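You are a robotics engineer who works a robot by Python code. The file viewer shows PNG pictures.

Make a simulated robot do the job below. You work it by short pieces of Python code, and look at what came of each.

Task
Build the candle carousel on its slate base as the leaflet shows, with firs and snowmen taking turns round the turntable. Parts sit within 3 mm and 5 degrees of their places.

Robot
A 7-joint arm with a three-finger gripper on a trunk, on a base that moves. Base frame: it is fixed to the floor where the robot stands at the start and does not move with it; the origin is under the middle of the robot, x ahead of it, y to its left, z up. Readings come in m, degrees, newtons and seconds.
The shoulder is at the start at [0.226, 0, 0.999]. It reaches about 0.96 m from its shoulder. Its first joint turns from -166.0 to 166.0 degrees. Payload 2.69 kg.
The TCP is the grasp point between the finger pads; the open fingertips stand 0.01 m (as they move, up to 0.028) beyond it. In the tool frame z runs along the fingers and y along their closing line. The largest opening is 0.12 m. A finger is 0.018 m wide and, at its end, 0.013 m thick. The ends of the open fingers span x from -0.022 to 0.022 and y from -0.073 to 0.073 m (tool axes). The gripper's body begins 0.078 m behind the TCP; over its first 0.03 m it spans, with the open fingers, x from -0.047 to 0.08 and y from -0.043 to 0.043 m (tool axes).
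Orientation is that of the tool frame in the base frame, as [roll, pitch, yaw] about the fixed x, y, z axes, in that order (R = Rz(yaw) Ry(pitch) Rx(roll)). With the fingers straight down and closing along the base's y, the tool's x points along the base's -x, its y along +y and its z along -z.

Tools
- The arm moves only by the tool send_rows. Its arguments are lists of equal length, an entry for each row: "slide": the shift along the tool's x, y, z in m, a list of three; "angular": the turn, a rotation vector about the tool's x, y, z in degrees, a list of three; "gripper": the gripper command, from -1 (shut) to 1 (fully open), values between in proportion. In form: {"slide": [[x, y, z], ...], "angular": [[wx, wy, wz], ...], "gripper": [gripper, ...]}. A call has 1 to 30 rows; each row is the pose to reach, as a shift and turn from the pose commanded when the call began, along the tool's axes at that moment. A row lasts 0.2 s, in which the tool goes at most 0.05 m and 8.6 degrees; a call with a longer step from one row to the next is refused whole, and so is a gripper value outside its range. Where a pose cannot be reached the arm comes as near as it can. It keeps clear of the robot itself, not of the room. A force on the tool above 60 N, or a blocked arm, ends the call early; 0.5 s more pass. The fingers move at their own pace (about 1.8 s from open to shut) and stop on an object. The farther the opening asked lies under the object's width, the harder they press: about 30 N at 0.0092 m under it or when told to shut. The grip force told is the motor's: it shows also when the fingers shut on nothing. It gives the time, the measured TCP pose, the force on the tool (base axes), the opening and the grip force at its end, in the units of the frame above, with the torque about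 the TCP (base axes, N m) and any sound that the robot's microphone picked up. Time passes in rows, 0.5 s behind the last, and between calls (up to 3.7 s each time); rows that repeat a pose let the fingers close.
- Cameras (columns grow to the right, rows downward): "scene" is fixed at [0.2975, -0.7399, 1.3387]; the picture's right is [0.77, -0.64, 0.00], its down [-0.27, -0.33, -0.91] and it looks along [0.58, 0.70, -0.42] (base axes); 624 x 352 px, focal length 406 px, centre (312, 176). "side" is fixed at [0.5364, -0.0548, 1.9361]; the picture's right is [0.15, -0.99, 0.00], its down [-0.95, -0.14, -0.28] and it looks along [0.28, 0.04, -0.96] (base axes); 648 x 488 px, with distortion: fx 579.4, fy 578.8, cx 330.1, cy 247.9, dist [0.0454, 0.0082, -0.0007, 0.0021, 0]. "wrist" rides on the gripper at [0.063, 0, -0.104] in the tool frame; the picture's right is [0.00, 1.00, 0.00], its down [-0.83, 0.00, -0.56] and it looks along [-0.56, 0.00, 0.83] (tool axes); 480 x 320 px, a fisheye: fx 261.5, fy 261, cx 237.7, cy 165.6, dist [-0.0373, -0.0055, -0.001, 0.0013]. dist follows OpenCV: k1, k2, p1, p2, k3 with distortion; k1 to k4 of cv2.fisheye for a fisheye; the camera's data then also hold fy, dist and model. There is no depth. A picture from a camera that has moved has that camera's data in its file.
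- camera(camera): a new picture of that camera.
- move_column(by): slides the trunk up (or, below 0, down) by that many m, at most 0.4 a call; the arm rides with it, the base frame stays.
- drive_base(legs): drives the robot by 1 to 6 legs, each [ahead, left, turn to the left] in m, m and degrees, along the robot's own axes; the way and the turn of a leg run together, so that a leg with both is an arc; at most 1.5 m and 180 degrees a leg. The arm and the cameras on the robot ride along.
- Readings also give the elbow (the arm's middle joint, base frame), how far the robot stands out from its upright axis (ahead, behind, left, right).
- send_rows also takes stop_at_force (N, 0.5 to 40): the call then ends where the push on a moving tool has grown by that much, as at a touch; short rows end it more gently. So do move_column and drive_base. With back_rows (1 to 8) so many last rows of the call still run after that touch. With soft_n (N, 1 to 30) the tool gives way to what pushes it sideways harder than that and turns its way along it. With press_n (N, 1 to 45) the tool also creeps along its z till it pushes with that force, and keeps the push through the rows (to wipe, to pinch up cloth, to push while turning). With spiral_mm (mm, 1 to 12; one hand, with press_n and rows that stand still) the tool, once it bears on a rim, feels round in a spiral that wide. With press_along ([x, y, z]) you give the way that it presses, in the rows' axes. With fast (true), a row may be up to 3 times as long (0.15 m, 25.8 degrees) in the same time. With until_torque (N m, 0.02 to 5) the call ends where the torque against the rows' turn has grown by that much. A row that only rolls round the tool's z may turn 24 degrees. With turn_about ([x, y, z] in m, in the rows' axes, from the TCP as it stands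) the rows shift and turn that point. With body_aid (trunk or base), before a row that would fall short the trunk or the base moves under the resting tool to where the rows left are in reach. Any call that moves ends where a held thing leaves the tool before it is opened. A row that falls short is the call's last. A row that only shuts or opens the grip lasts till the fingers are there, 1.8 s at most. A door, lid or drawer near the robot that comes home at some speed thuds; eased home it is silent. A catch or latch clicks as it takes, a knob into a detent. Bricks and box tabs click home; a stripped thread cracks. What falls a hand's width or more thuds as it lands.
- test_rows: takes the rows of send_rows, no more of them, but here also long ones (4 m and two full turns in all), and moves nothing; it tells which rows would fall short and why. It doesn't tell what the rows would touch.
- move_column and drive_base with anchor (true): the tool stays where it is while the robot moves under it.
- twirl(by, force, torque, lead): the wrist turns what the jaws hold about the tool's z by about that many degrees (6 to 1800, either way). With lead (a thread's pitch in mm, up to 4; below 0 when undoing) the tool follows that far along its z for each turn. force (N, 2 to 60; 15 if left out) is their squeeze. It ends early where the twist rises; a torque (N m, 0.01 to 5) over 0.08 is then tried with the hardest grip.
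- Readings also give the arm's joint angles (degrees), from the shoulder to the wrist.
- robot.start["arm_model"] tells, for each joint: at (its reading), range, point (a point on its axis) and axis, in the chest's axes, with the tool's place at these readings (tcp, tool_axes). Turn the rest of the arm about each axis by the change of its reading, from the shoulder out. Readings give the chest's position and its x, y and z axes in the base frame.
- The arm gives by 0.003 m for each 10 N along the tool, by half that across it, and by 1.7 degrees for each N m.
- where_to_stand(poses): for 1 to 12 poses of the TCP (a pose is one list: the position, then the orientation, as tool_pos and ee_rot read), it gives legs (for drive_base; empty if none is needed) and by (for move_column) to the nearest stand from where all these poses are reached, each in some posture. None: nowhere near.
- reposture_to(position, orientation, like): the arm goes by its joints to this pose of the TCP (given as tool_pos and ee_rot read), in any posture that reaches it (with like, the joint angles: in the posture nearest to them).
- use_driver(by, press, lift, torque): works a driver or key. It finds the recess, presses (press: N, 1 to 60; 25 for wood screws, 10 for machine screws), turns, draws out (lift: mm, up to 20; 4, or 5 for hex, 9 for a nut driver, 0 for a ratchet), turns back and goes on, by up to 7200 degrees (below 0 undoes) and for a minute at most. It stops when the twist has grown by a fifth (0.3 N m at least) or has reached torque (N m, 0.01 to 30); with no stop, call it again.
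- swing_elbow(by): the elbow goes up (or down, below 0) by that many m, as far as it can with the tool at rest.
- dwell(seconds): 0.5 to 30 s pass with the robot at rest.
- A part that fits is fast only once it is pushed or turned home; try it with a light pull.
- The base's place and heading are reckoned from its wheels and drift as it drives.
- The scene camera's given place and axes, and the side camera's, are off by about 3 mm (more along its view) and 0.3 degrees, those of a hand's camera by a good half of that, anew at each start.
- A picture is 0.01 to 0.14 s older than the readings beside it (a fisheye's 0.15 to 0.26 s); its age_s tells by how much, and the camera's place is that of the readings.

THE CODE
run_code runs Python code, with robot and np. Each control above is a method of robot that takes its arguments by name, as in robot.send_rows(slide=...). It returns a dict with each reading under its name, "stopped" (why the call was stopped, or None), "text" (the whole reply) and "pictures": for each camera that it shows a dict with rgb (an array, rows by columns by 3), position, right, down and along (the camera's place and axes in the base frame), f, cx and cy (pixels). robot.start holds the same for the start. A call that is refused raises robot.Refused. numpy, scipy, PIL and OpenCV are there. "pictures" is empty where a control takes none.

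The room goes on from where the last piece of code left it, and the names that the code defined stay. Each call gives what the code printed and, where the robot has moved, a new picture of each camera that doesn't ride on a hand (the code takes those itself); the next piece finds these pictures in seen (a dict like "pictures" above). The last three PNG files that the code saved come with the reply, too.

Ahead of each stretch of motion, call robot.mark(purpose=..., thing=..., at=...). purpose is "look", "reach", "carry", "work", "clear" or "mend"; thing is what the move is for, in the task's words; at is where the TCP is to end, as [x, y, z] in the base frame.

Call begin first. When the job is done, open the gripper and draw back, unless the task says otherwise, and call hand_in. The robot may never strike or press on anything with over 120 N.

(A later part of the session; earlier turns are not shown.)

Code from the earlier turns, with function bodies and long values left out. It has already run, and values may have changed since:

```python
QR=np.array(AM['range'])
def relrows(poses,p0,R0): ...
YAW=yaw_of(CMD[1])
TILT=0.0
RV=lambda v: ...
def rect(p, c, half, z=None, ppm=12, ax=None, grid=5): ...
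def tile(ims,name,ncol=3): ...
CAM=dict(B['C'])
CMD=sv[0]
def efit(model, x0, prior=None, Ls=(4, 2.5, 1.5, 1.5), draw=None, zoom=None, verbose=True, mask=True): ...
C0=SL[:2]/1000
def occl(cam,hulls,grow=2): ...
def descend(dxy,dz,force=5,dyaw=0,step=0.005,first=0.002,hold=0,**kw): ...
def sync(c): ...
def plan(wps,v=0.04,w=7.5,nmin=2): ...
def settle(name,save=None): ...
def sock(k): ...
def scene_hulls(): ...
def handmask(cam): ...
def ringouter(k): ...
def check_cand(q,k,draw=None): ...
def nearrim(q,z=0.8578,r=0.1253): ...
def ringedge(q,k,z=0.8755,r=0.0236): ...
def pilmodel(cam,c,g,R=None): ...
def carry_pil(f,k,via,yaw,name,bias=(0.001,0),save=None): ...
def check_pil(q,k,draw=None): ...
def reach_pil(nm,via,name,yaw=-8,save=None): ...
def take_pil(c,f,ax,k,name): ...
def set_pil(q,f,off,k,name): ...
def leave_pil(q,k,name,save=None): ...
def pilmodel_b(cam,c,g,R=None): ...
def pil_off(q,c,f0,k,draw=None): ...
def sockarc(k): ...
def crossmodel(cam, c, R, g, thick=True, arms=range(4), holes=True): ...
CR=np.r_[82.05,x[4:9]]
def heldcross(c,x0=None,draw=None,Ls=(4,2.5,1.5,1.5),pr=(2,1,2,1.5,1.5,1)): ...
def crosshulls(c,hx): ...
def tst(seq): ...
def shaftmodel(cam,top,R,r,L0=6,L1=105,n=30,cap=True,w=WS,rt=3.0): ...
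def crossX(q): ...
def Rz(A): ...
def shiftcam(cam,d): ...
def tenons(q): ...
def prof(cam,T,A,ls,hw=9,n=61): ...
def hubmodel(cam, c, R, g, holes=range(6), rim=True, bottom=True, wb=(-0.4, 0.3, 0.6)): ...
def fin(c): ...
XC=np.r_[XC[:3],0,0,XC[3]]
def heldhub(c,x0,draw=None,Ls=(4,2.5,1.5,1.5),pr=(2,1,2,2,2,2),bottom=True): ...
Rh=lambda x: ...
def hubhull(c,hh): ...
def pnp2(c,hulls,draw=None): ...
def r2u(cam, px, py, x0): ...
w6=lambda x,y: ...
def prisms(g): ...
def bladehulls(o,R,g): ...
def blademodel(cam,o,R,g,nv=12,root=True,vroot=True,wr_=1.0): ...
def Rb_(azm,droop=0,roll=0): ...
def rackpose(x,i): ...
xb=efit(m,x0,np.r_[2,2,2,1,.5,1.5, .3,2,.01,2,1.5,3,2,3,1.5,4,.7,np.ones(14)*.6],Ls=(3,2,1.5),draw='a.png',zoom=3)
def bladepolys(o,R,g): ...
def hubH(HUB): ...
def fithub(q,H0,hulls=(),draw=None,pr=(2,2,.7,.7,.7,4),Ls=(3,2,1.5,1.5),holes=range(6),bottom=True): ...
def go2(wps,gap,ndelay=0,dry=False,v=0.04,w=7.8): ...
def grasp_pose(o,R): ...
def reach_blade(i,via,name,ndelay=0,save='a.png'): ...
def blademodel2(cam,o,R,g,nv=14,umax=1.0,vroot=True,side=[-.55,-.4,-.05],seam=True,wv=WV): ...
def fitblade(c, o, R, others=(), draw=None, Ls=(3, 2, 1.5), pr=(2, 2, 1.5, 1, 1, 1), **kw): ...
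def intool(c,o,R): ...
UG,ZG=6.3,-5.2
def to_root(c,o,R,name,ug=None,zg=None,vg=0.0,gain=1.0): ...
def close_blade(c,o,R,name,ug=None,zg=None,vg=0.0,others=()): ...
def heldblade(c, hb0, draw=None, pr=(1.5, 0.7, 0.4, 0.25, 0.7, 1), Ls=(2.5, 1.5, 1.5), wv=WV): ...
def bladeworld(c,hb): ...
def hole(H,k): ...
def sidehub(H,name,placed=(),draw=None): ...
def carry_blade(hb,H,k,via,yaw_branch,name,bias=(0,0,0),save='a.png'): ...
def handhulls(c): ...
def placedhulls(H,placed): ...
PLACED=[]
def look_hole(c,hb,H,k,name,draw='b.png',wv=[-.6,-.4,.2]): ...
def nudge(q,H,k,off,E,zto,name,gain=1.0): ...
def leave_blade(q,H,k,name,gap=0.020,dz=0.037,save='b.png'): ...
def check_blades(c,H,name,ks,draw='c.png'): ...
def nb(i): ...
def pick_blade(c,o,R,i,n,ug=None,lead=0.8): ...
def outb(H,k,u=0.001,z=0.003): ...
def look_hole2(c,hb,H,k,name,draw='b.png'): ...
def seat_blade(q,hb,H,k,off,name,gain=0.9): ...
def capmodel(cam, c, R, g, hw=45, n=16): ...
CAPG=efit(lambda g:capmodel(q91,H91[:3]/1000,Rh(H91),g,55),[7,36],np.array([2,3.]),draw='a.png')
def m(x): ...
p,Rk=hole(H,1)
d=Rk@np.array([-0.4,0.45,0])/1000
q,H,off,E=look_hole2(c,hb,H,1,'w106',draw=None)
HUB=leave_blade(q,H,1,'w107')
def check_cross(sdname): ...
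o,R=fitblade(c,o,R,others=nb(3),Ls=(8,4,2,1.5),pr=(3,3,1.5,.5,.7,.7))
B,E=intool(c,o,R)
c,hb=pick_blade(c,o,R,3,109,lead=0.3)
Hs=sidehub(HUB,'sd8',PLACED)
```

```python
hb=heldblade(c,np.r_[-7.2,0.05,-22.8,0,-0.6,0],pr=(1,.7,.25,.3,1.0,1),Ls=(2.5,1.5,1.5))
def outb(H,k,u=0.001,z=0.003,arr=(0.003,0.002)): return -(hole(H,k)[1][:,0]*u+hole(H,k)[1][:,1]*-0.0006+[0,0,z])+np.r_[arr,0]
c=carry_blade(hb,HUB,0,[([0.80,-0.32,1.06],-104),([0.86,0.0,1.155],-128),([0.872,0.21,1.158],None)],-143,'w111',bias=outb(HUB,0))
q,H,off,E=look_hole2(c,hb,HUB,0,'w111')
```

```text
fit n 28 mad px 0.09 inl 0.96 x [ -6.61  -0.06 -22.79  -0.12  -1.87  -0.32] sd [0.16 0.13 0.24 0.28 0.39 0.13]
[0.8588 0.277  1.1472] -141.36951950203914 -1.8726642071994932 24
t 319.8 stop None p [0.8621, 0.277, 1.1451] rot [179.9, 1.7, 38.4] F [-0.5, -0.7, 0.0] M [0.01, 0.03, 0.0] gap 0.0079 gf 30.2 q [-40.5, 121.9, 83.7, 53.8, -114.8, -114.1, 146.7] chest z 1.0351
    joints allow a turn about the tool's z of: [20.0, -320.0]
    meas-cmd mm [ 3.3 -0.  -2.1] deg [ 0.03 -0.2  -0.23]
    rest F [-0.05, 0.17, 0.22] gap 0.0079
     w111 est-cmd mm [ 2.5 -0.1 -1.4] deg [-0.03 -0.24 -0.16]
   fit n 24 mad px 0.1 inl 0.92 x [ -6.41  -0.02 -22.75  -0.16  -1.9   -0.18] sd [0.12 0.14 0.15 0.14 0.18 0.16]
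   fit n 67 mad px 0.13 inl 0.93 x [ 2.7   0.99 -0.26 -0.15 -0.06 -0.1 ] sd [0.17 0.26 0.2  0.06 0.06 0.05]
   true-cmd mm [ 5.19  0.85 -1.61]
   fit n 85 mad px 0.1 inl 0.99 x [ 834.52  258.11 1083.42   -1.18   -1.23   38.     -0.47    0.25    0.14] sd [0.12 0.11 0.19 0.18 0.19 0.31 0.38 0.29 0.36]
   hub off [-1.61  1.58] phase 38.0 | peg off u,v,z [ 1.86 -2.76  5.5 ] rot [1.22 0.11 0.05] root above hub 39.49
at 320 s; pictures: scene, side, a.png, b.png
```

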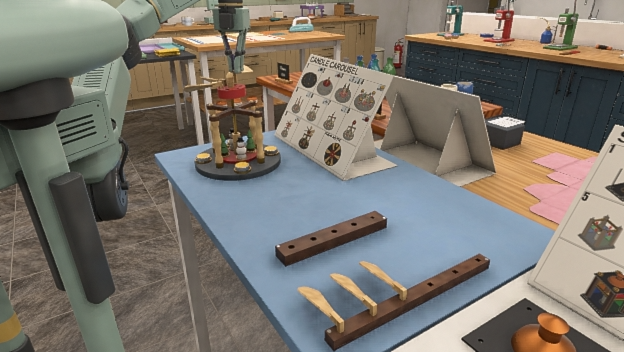

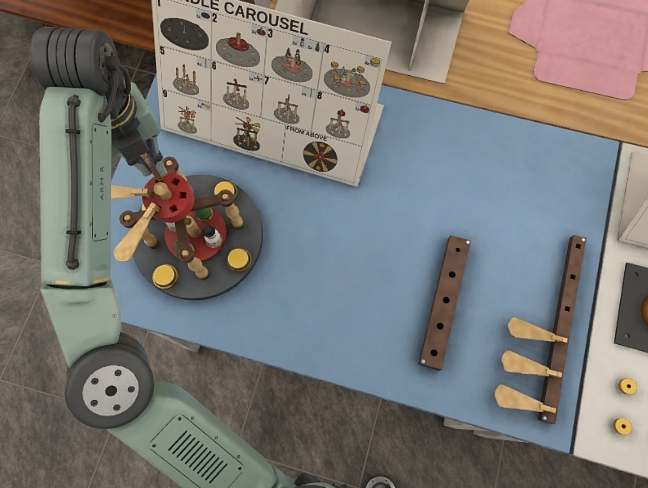

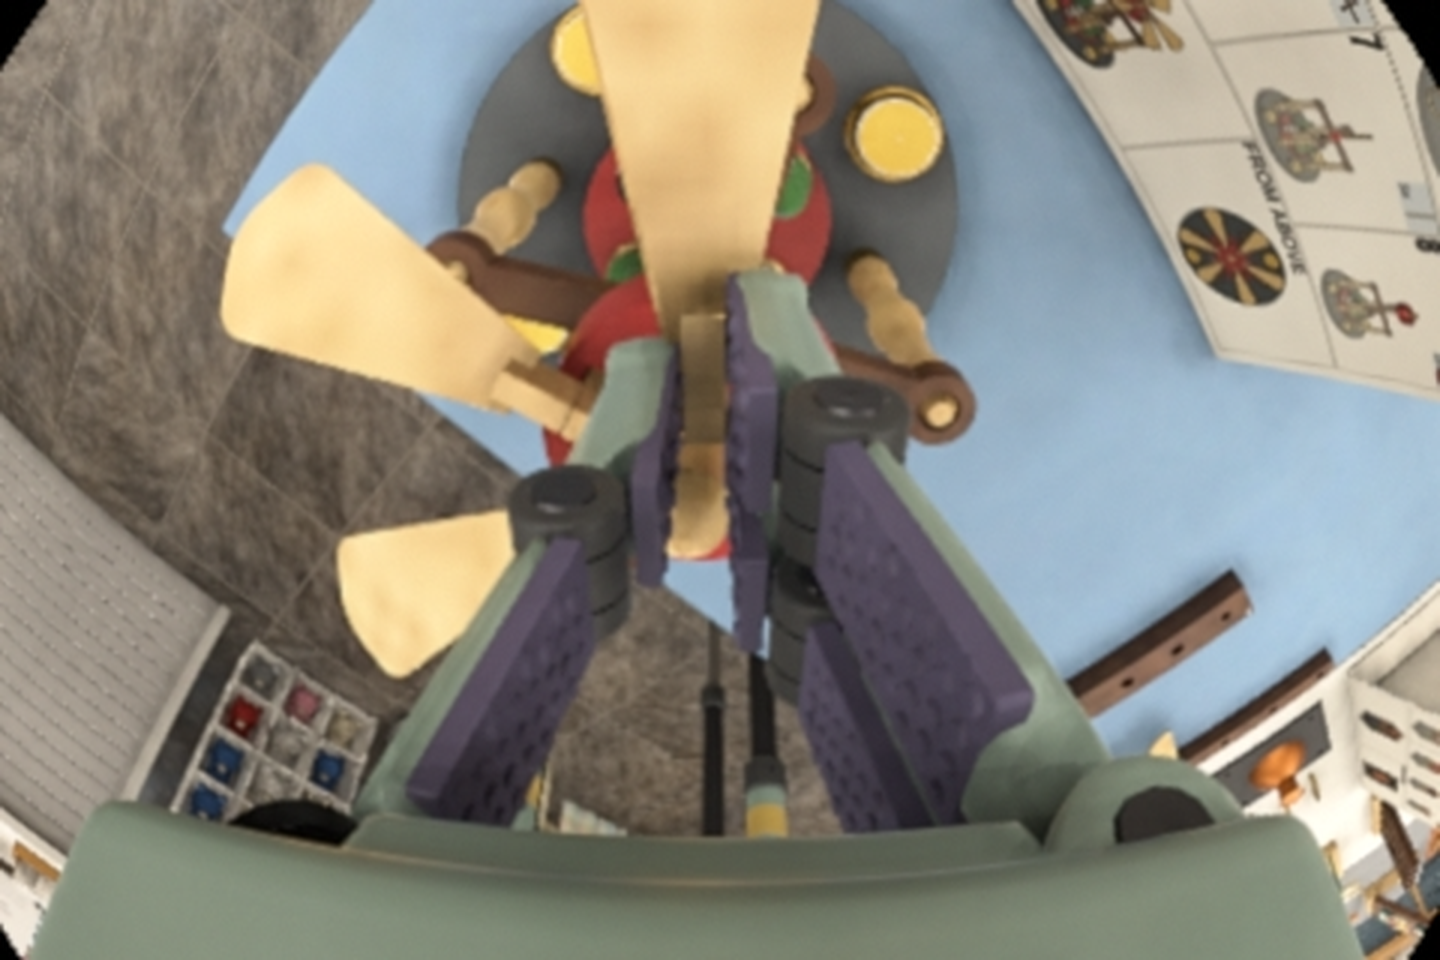

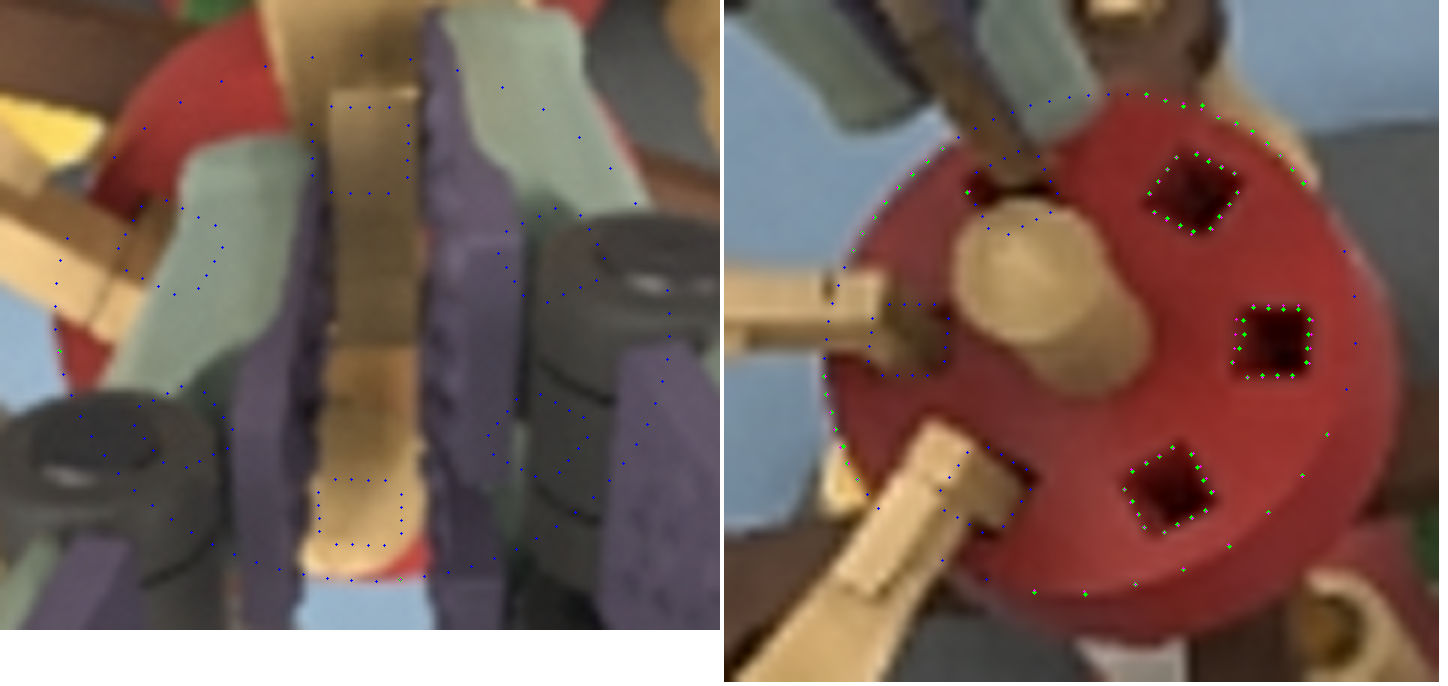

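```python
AIM=np.array([-0.1,-0.6,0])
c=nudge(q,H,0,off-AIM,E,2.0,'w112',gain=0.85); q,H,off,E=look_hole2(c,hb,H,0,'w112')
```

```text
t 321.3 stop None p [0.8608, 0.277, 1.1423] rot [179.8, 1.7, 38.4] F [-0.7, 0.6, 0.3] M [0.03, -0.02, 0.01] gap 0.0079 gf 29.6 q [-41.3, 121.6, 83.3, 55.2, -115.0, -113.7, 146.1] chest z 1.0352
    joints allow a turn about the tool's z of: [20.0, -320.0]
    meas-cmd mm [-0.4 -1.5  0.2] deg [-0.05 -0.26 -0.17]
    rest F [-0.27, -0.22, -0.1] gap 0.0079
     w112 est-cmd mm [-1.1 -1.6  0. ] deg [ 0.   -0.29 -0.07]
   fit n 23 mad px 0.15 inl 0.96 x [ -6.37  -0.   -22.76  -0.16  -1.9   -0.19] sd [0.15 0.14 0.15 0.14 0.19 0.16]
   fit n 74 mad px 0.14 inl 0.95 x [ 1.62  1.11  0.05 -0.16 -0.06 -0.12] sd [0.16 0.2  0.18 0.05 0.06 0.04]
   true-cmd mm [ 0.56 -0.49  0.07]
   fit n 84 mad px 0.11 inl 0.98 x [ 834.5   258.07 1083.48   -1.28   -1.23   37.96    0.09    0.71   -0.13] sd [0.13 0.12 0.19 0.19 0.19 0.33 0.37 0.32 0.36]
   hub off [-1.63  1.54] phase 37.96 | peg off u,v,z [ 0.94 -1.11  1.89] rot [1.3  0.   0.11] root above hub 35.88
at 322 s; pictures: scene, side, b.png
```

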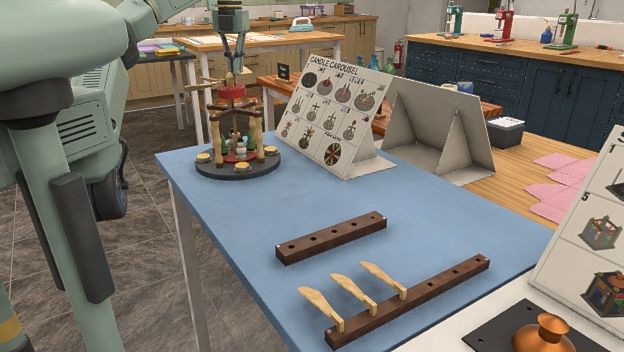

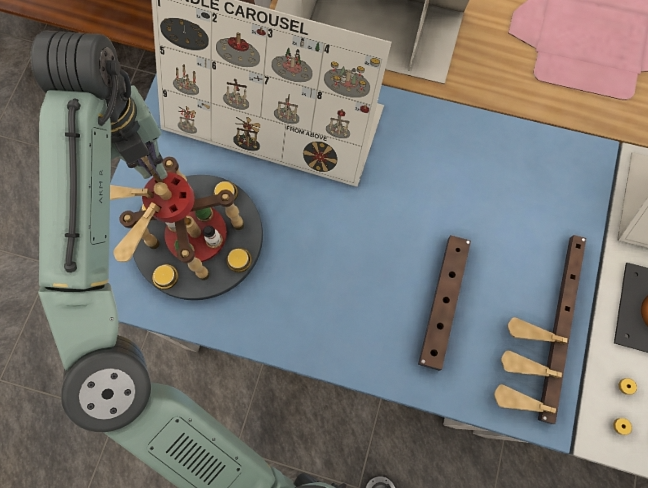

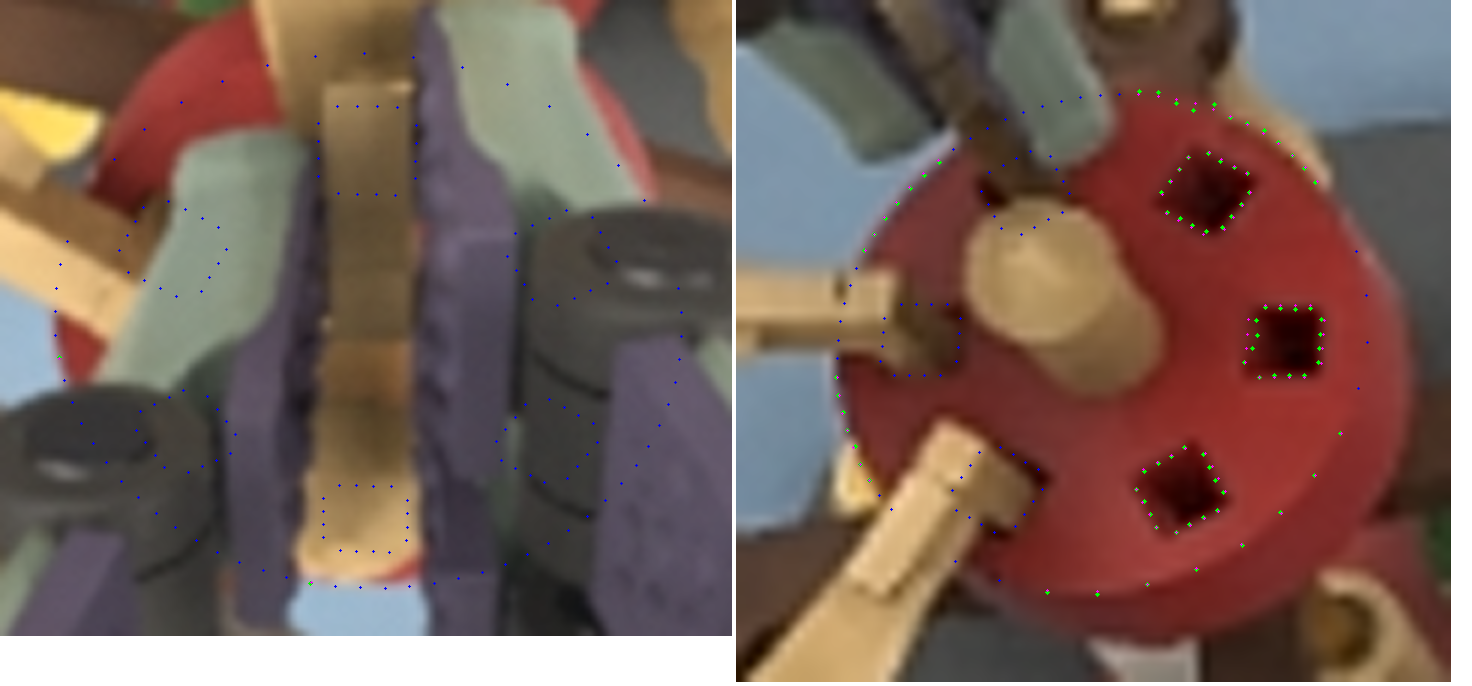

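```python
p,Rk=hole(H,0); sd=shiftcam(CAM['sw112'],[0.29,0.34])
im=rect(sd,p+Rk@[-0.004,0,0.015],(14,26),ppm=20,ax=(-Rk[:,1],-Rk[:,2]),grid=2)
im=np.clip((im/255.)**0.6*300,0,255).astype(np.uint8)
im2=rect(q,p+Rk@[-0.0261,0,0.034],(14,26),ppm=20,ax=(-Rk[:,1],-Rk[:,0]),grid=2)
tile([im,im2],'a.png',2)
x=efit(lambda x:[(a,b,[-.75,-.3,.55]) for a,b,_ in capmodel(q,H[:3]/1000+np.r_[x,0]/1000,Rh(H),CAPG,35)],[0,0],np.array([1,1.]),Ls=(2,1.5,1.2),draw='b.png',mask=False); print('cap shift u,v',Rk[:2,:2].T@x)
```

```text
fit n 16 mad px 0.13 inl 1.0 x [-0.2  0.9] sd [0.12 0.15]
cap shift u,v [0.3968 0.8274]
at 322 s; pictures: a.png, b.png
```

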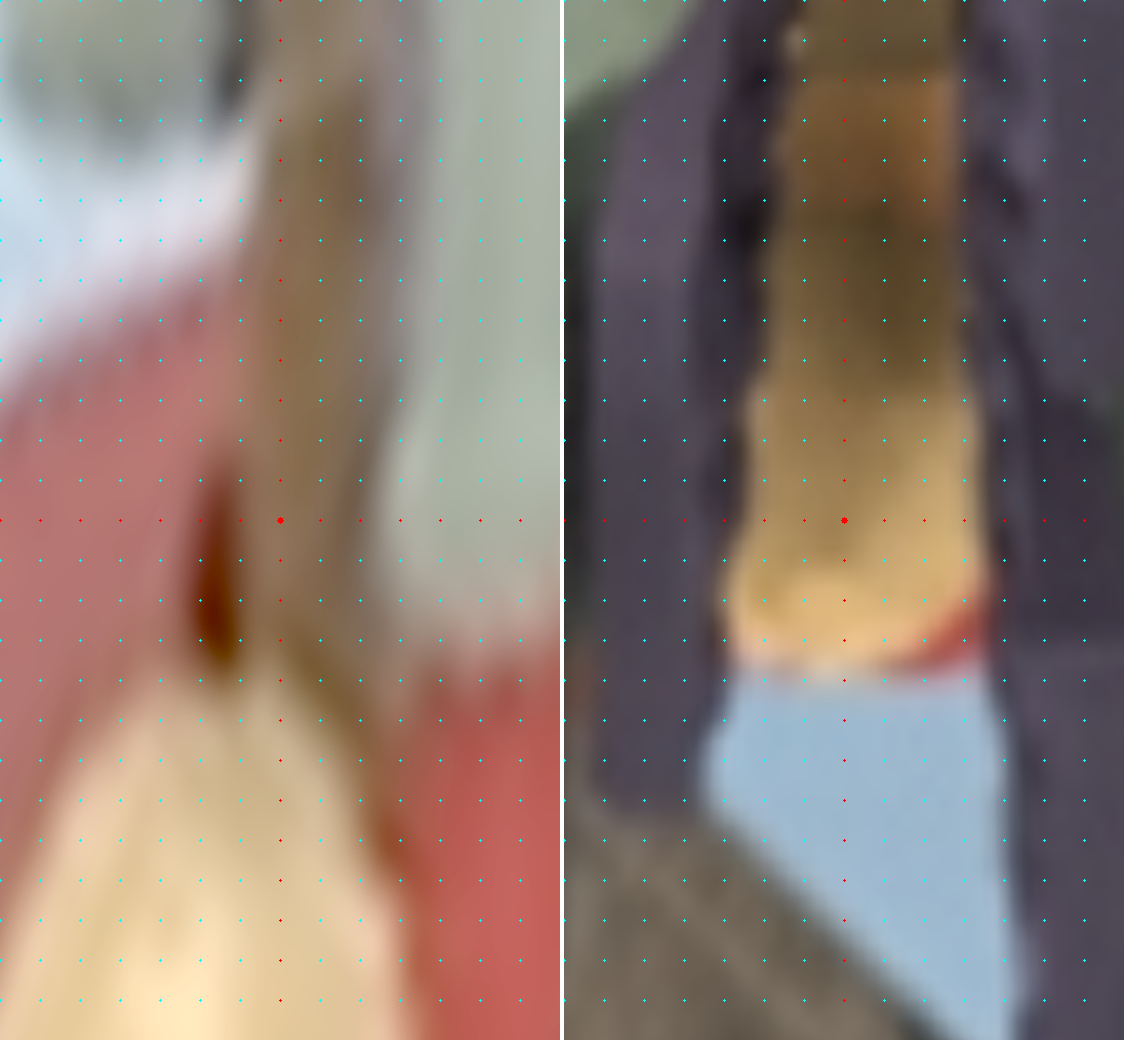

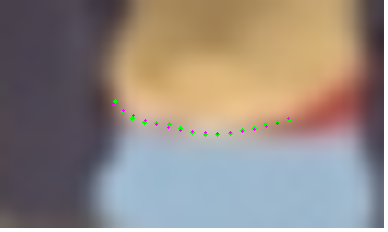

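```python
def seat_blade(q,hb,H,k,duv,z,name,force=4):
    p,Rk=hole(H,k); sync(q); d=Rk@np.array([duv[0],duv[1],0])/1000
    descend(d[:2],(z+16+4)/1000,force=force,step=0.0018,first=0.0003)
    c=settle(name); q,H,off,E=look_hole2(c,hb,H,k,name,draw=None); return off[2]<-15.0,q,H,off
ok,q,H,off=seat_blade(q,hb,H,0,(-0.25,1.6),off[2],'w113'); print(ok)
if ok: HUB=leave_blade(q,H,0,'w114'); xx=check_cross('sw114')
```

```text
t 325.2 stop stopped in row 13: the force on the tool changed by as much as was asked; the commanded pose now lies on the row's line, as far along as the tool got p [0.8561, 0.2775, 1.1228] rot [179.8, 1.6, 38.4] F [0.1, 0.4, 0.3] M [-0.03, 0.02, 0.01] gap 0.0079 gf 30.2 q [-43.5, 119.9, 82.2, 59.3, -114.4, -112.0, 144.5] chest z 1.0351
    joints allow a turn about the tool's z of: [30.0, -310.0] | stopped in row 13: the force on the tool changed by as much as was asked; the commanded pose now lies on the row's line, as far along as the tool got
    meas-cmd mm [-4.5 -2.3  2.6] deg [ 0.01 -0.34 -0.17]
    rest F [-0.02, 0.18, 1.14] gap 0.0079
     w113 est-cmd mm [-4.1 -1.5  0.4] deg [ 0.02 -0.33 -0.06]
   fit n 25 mad px 0.18 inl 1.0 x [ -6.51  -0.1  -22.75  -0.14  -1.85  -0.05] sd [0.13 0.13 0.15 0.14 0.18 0.15]
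   fit n 74 mad px 0.16 inl 0.96 x [ 3.3   1.04  0.44 -0.15 -0.   -0.09] sd [0.14 0.19 0.16 0.05 0.06 0.04]
   true-cmd mm [-0.81 -0.48  0.85]
   fit n 73 mad px 0.09 inl 0.99 x [ 833.31  257.69 1083.42   -1.33   -1.19   38.53    0.      0.      0.  ] sd [0.14 0.13 0.2  0.19 0.19 0.33 0.6  0.6  0.4 ]
   hub off [-2.81  1.17] phase 38.53 | peg off u,v,z [  0.87   0.49 -16.39] rot [ 1.34 -0.06 -0.42] root above hub 17.6
True
t 327.3 stop None p [0.8576, 0.2794, 1.1607] rot [179.8, 1.6, 38.4] F [0.0, -0.4, 0.4] M [-0.03, 0.0, 0.02] gap 0.0203 gf 0.0 q [-39.9, 123.6, 84.9, 51.3, -116.1, -115.1, 148.4] chest z 1.0349
    joints allow a turn about the tool's z of: [20.0, -320.0]
    meas-cmd mm [-2.2  0.1  1.5] deg [ 0.01 -0.34 -0.17]
    rest F [-0.32, 0.53, 0.07] gap 0.0203
     w114 est-cmd mm [-2.5 -0.6  0.9] deg [ 0.03 -0.35 -0.1 ]
   fit n 65 mad px 0.12 inl 0.97 x [ 2.12  1.   -0.24 -0.12 -0.03 -0.06] sd [0.17 0.23 0.21 0.05 0.05 0.05]
   true-cmd mm [-0.36  0.37  0.7 ]
   fit n 88 mad px 0.11 inl 0.98 x [ 835.38  258.55 1083.52   -1.9    -0.87   38.4 ] sd [0.11 0.1  0.14 0.29 0.32 0.33]
   hub off [-0.75  2.03] tilt [-1.9  -0.87] phase 38.4
   blade 0 off u,v,z [ 1.73 -0.22  0.18] roll,droop,yaw [-0.04  3.35  0.13]
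   cross off [-0.41  0.84] 22.1
at 328 s; pictures: scene, side, b.png, c.png
```

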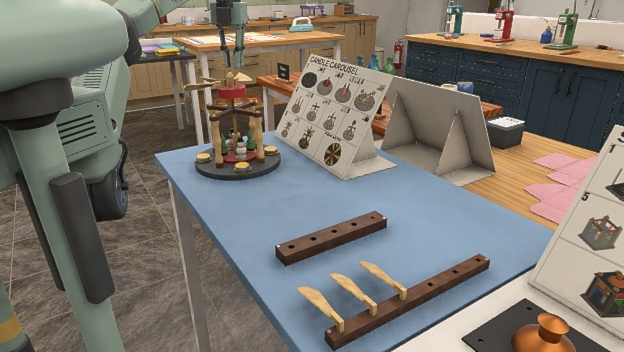

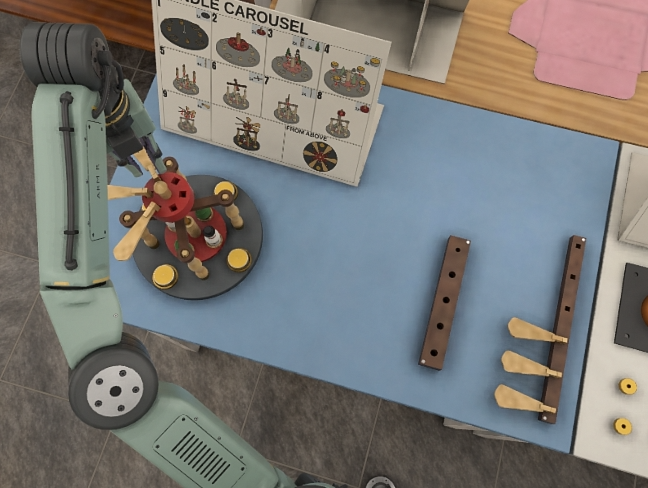

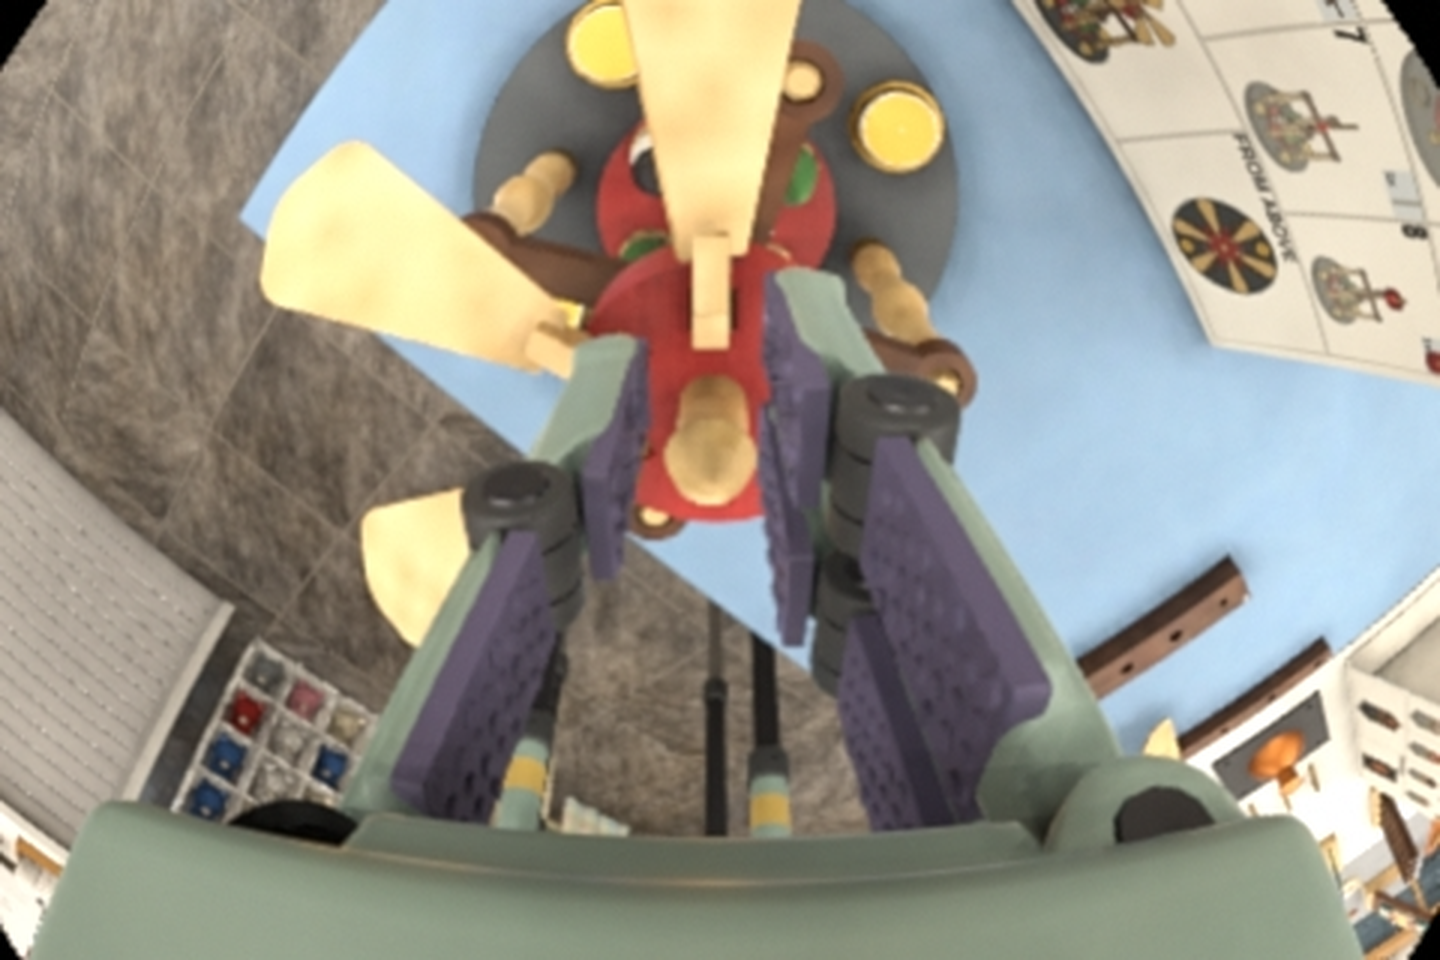

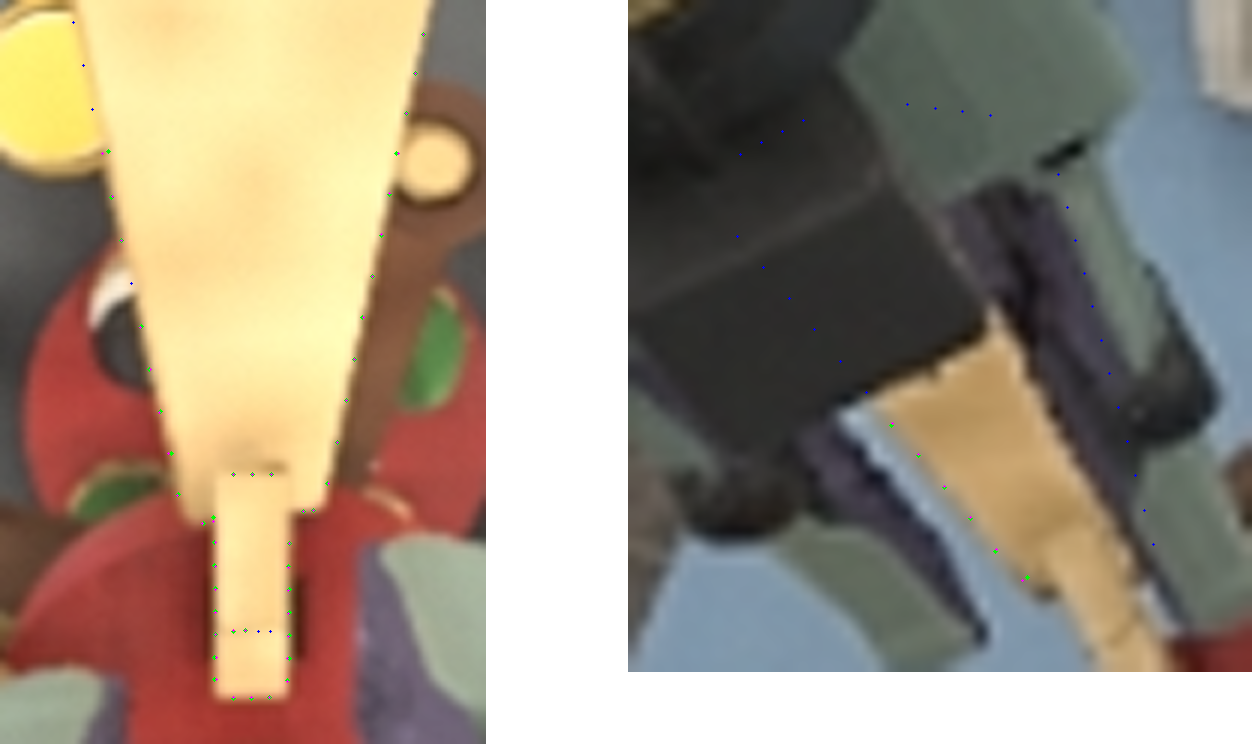

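```python
XC[:2]=xx[:2]; UG=6.5
c=reach_blade(2,[([0.868,0.20,1.163],-134,-1),([0.84,0.03,1.16],-120,-1),([0.76,-0.22,1.10],-103,-2)],'w115')
o,R=rackpose(xb,2); o,R=fitblade(c,o,R,others=nb(2),Ls=(8,4,2,1.5),pr=(3,3,1.5,.5,.7,.7)); B,E=intool(c,o,R)
assert abs(B[0]-UG)<6 and abs(B[1])<6 and abs(E).max()<1.5
c,hb=pick_blade(c,o,R,2,116,lead=0.2)
hb2=heldblade(c,hb,pr=(1,.7,.25,.3,1.0,1),Ls=(2.5,1.5,1.5))
Hs=sidehub(HUB,'sd9',PLACED); print(Hs-HUB)
```

```text
t 332.7 stop None p [0.7326, -0.4322, 0.9304] rot [-179.8, 2.1, 82.4] F [-0.2, 0.3, 0.7] M [-0.01, -0.01, 0.0] gap 0.0245 gf 0.1 q [22.6, 107.6, 86.2, 97.5, -108.2, -89.3, 2.3] chest z 1.0358
    joints allow a turn about the tool's z of: [170.0, -180.0]
    meas-cmd mm [-3.4 -1.3  0.6] deg [ 0.02  0.2  -0.28]
    rest F [0.03, -0.26, 0.13] gap 0.0245
     w115 est-cmd mm [-3.5 -1.1  1.3] deg [ 0.    0.2  -0.27]
   fit n 158 mad px 0.12 inl 1.0 x [-0.27  0.89 -0.03  0.15  0.3  -0.03] sd [0.05 0.1  0.19 0.08 0.11 0.05]
   TCP in blade frame u,v,tip z [3.49 3.1  7.09] rot [ 0.06 -0.27 -0.23]
   TCP in blade frame u,v,tip z [3.49 3.1  7.09] rot [ 0.06 -0.27 -0.23]
   TCP in blade frame u,v,tip z [3.49 3.1  7.09] rot [ 0.06 -0.27 -0.23]
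t 334.5 stop None p [0.7358, -0.4283, 0.9184] rot [-179.8, 2.0, 82.8] F [-0.2, 0.1, 0.6] M [-0.04, 0.0, 0.02] gap 0.0245 gf 0.1 q [22.0, 106.5, 87.0, 98.1, -107.0, -88.5, 2.1] chest z 1.0358
    joints allow a turn about the tool's z of: [170.0, -180.0]
    meas-cmd mm [ 0.   1.4 -0.4] deg [ 0.12  0.19 -0.11]
    rest F [0.23, -0.36, 0.29] gap 0.0245
     w116 est-cmd mm [-0.6  0.9 -0.5] deg [0.05 0.23 0.  ]
   fit n 168 mad px 0.12 inl 0.98 x [-1.06  0.16  0.24  0.05 -0.04  0.02] sd [0.05 0.1  0.16 0.07 0.09 0.04]
   TCP in blade frame u,v,tip z [ 7.58 -0.39 -5.89] rot [ 0.02 -0.28  0.26]
   TCP in blade frame u,v,tip z [ 7.58 -0.39 -5.89] rot [ 0.02 -0.28  0.26]
t 336.4 stop None p [0.7339, -0.43, 0.9195] rot [-179.8, 2.0, 82.8] F [-0.7, 0.1, -0.6] M [0.0, -0.03, -0.01] gap 0.0081 gf 29.9 q [22.2, 106.5, 86.9, 98.0, -107.0, -88.6, 1.9] chest z 1.0358
    mean force: [-0.25, 0.02, 0.06] | joints allow a turn about the tool's z of: [170.0, -180.0]
    meas-cmd mm [-0.8 -0.2  0.5] deg [ 0.12  0.19 -0.11]
     w117 est-cmd mm [-1.  -0.4  0.2] deg [ 0.08  0.17 -0.02]
   fit n 30 mad px 0.08 inl 1.0 x [-0.87  0.26 -0.08 -0.56 -1.18  0.04] sd [0.14 0.27 0.46 0.67 0.65 0.13]
   TCP in blade frame u,v,tip z [ 6.33 -0.18 -5.05] rot [0.53 0.86 0.19]
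   TCP in blade frame u,v,tip z [ 6.33 -0.18 -5.05] rot [0.53 0.86 0.19]
   fit n 26 mad px 0.2 inl 0.92 x [ -6.09  -0.05 -22.85  -0.15   0.02  -0.18] sd [0.2  0.12 0.24 0.14 0.19 0.14]
   fit n 26 mad px 0.09 inl 1.0 x [ -5.73  -0.03 -22.85  -0.27  -1.26  -0.22] sd [0.17 0.12 0.24 0.28 0.41 0.12]
   fit n 83 mad px 0.1 inl 0.99 x [ 835.34  258.56 1083.51   -1.95   -0.84   38.65] sd [0.13 0.1  0.1  0.1  0.1  0.34]
[-0.0387  0.0095 -0.0078 -0.0445  0.0299  0.245 ]
at 336 s; pictures: scene, side, b.png, a.png
```

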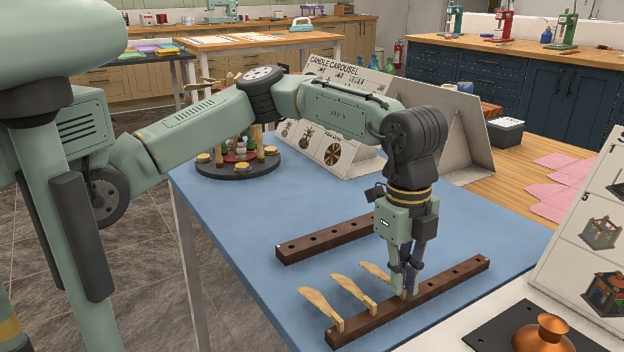

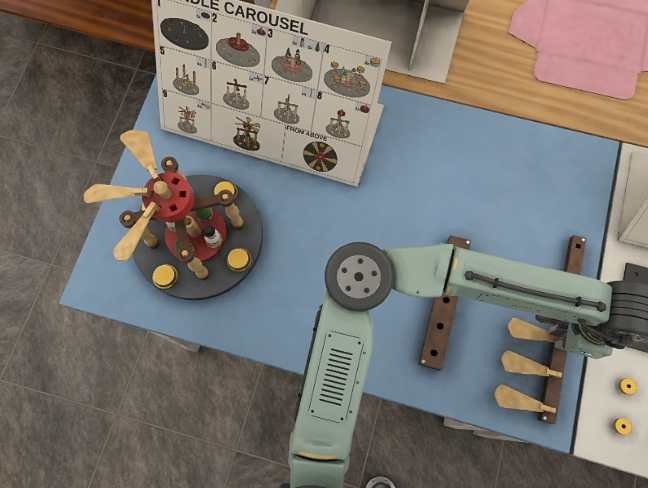

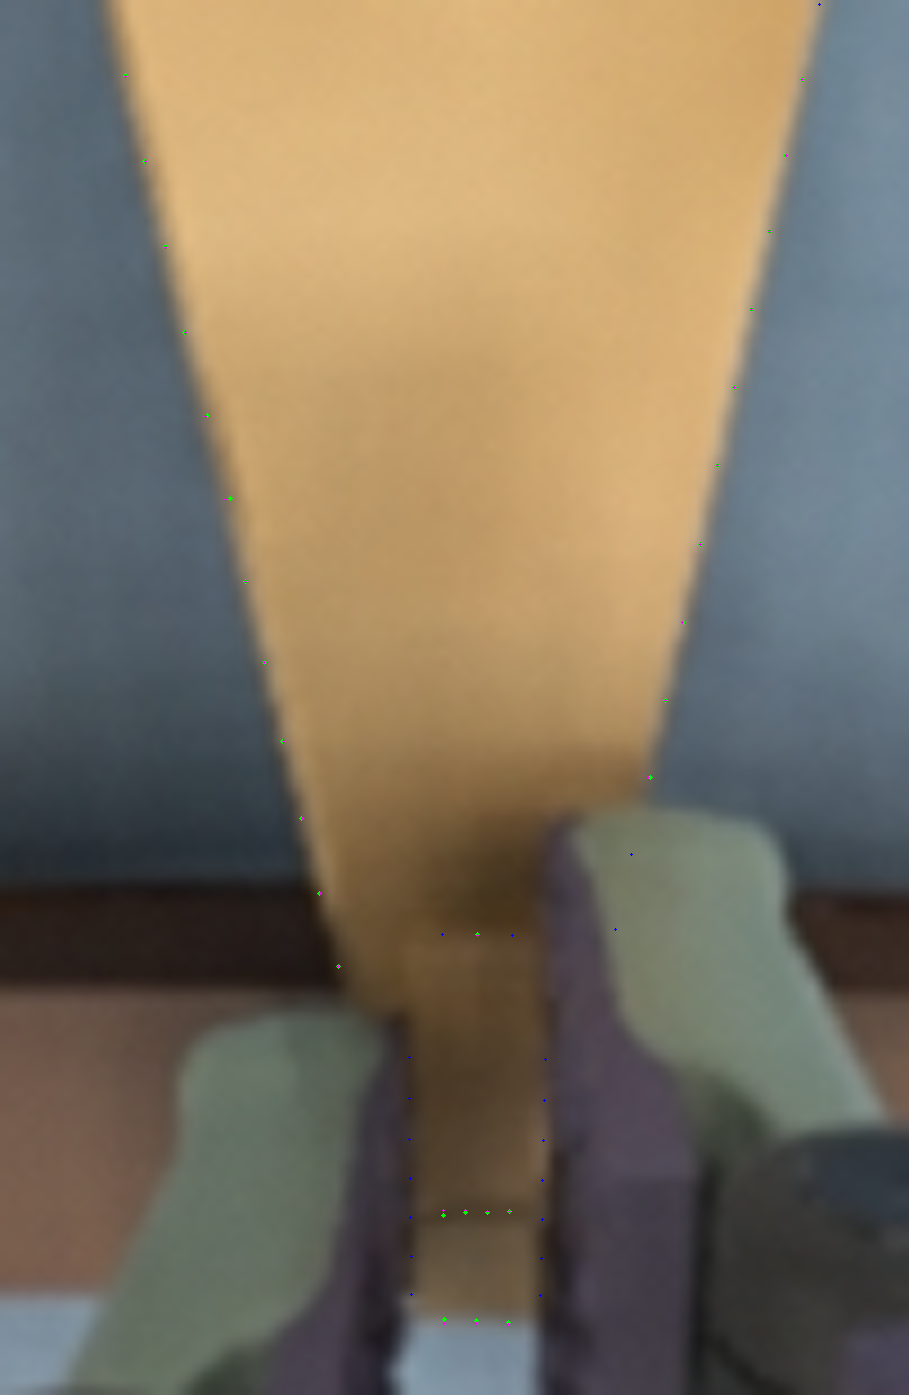

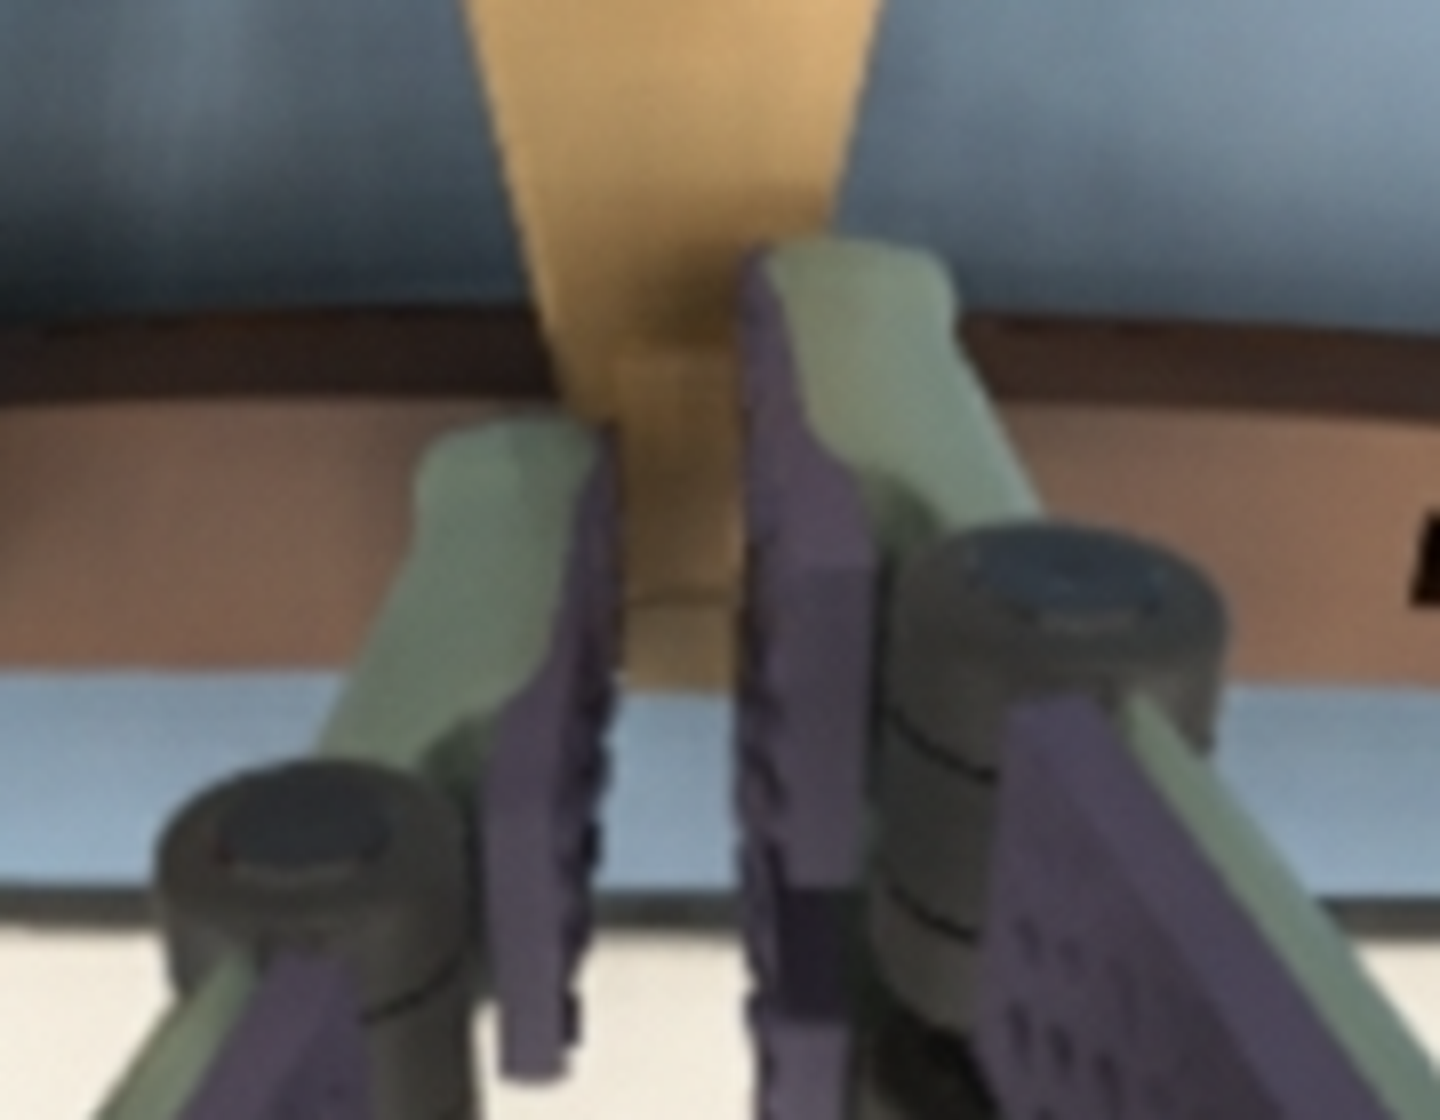

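```python
hb=hb2.copy(); hb[4]=-1.1; hb[0]=-5.78
def outb(H,k,u=0.001,z=0.003,arr=(0.003,0.002)): return -(hole(H,k)[1][:,0]*u+[0,0,z])+np.r_[arr,0]
c=carry_blade(hb,HUB,5,[([0.75,-0.37,1.04],-55),([0.83,-0.10,1.15],55),([0.872,0.11,1.158],122),([0.874,0.205,1.158],148)],158,'w118',bias=outb(HUB,5,arr=(0.0035,0.002)))
q,H,off,E=look_hole2(c,hb,HUB,5,'w118')
```

```text
[0.8629 0.2443 1.148 ] 158.6459294725255 -1.1 37
Traceback (most recent call last):
  File "code141", line 3, in <module>
    c=carry_blade(hb,HUB,5,[([0.75,-0.37,1.04],-55),([0.83,-0.10,1.15],55),([0.872,0.11,1.158],122),([0.874,0.205,1.158],148)],158,'w118',bias=outb(HUB,5,arr=(0.0035,0.002)))
  File "code119", line 23, in carry_blade
    tx=go2(wps,0,dry=True); print(np.round(tg,4),yw,tl,len(plan(wps,0.04,7.8))); assert 'every' in tx,tx
                                                                                        ^^^^^^^^^^^^^
AssertionError: would fall short: row 21, 22, 23, 24, 25, 26, 27, 28, 29, 30 (row 21: joint 6, 7 at its end (1 is at the shoulder); short by 0.006 m and 58.0 degrees; another posture of the arm reaches the last pose; with body_aid the robot looks for a place from which the rows are in reach)
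at 336 s; pictures: scene, side
```

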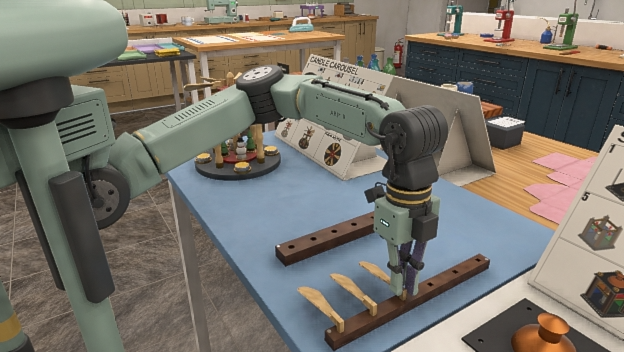

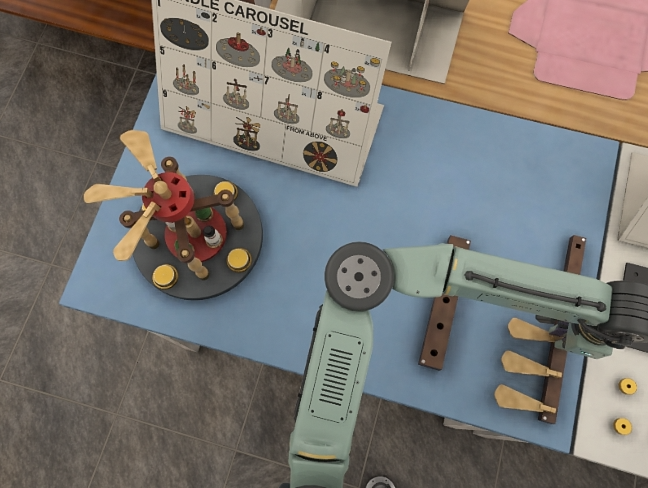

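```python
print(QR)
tg=np.array([0.8629,0.2443,1.148]); p0=CMD[0].copy()
def mk(via,yw=158.6,tl=-1.1): return [(p0+[0,0,0.03],YAW,TILT)]+[(a,b if b is not None else yw,tl) for a,b in via]+[(tg+[0,0,0.010],yw,tl),(tg,yw,tl)]
K=plan(mk([([0.75,-0.37,1.04],-55),([0.83,-0.10,1.15],55),([0.872,0.11,1.158],122),([0.874,0.205,1.158],148)]),0.04,7.8)
idx=np.unique(np.linspace(0,len(K)-1,30).round().astype(int)); print(np.round(K[idx][17:23],3))
for via in ([([0.75,-0.37,1.04],-65),([0.83,-0.10,1.14],15),([0.872,0.11,1.15],90),([0.874,0.205,1.155],135)],
            [([0.75,-0.37,1.04],-65),([0.86,-0.10,1.13],30),([0.89,0.11,1.145],105),([0.885,0.205,1.15],140)],
            [([0.75,-0.37,1.04],-75),([0.83,-0.10,1.14],0),([0.872,0.11,1.15],60),([0.874,0.215,1.155],120)]):
    w_=mk(via); print(len(plan(w_,0.04,7.8)),go2(w_,0,dry=True)[:230])
```

```text
[[-164.  164.]
 [ -66.  124.]
 [-147.  147.]
 [   2.  147.]
 [-164.  164.]
 [-115.  115.]
 [-172.  172.]]
[[  0.832  -0.091   1.151  58.364  -1.1  ]
 [  0.838  -0.068   1.152  66.075  -1.1  ]
 [  0.85   -0.022   1.155  81.498  -1.1  ]
 [  0.856   0.002   1.156  89.21   -1.1  ]
 [  0.861   0.027   1.157  96.921  -1.1  ]
 [  0.866   0.052   1.157 104.632  -1.1  ]]
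37 would fall short: row 21, 22, 23, 24, 25, 26, 27, 28, 29, 30 (row 21: joint 6, 7 at its end (1 is at the shoulder); short by 0.005 m and 75.0 degrees; another posture of the arm reaches the last pose; with body_aid the robot looks
37 would fall short: row 21, 22, 23, 24, 25, 26, 27, 28, 29, 30 (row 21: joint 6, 7 at its end (1 is at the shoulder); short by 0.006 m and 69.0 degrees; another posture of the arm reaches the last pose; with body_aid the robot looks
37 would fall short: row 21, 22, 23, 24, 25, 26, 27, 28, 29, 30 (row 21: joint 6, 7 at its end (1 is at the shoulder); short by 0.005 m and 85.0 degrees; another posture of the arm reaches the last pose; with body_aid the robot looks
at 336 s; pictures: scene, side
```

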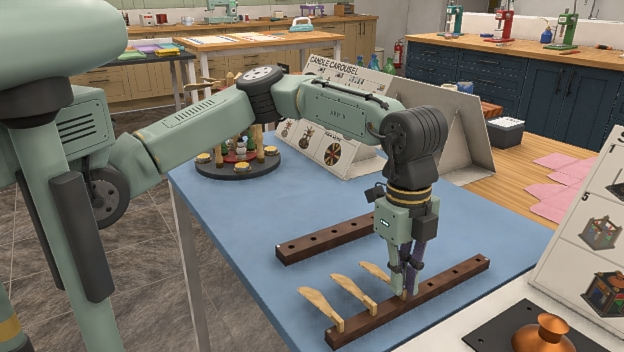

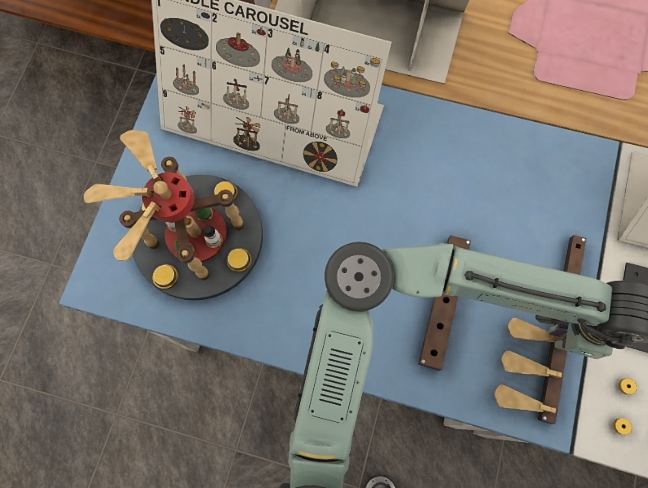

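```python
_relrows=relrows
def relrows(poses,p,R):
    sl,an=_relrows(poses,p,R); out=[]; prev=np.zeros(3)
    for v in np.array(an):
        n=np.linalg.norm(v)
        if n>90:
            w=v-360*v/n
            if np.linalg.norm(w-prev)<np.linalg.norm(v-prev): v=w
        out.append([float(a) for a in v]); prev=v
    return sl,out
for via in ([([0.75,-0.37,1.04],-55),([0.83,-0.10,1.15],55),([0.872,0.11,1.158],122),([0.874,0.205,1.158],148)],
            [([0.75,-0.37,1.04],-65),([0.83,-0.10,1.14],15),([0.872,0.11,1.15],90),([0.874,0.205,1.155],135)],
            [([0.75,-0.37,1.04],-65),([0.84,-0.10,1.13],30),([0.875,0.11,1.145],105),([0.875,0.205,1.15],140)]):
    w_=mk(via); print(len(plan(w_,0.04,7.8)),go2(w_,0,dry=True)[:230])
```

```text
37 every row is in reach
37 every row is in reach
37 every row is in reach
at 336 s; pictures: scene, side
```

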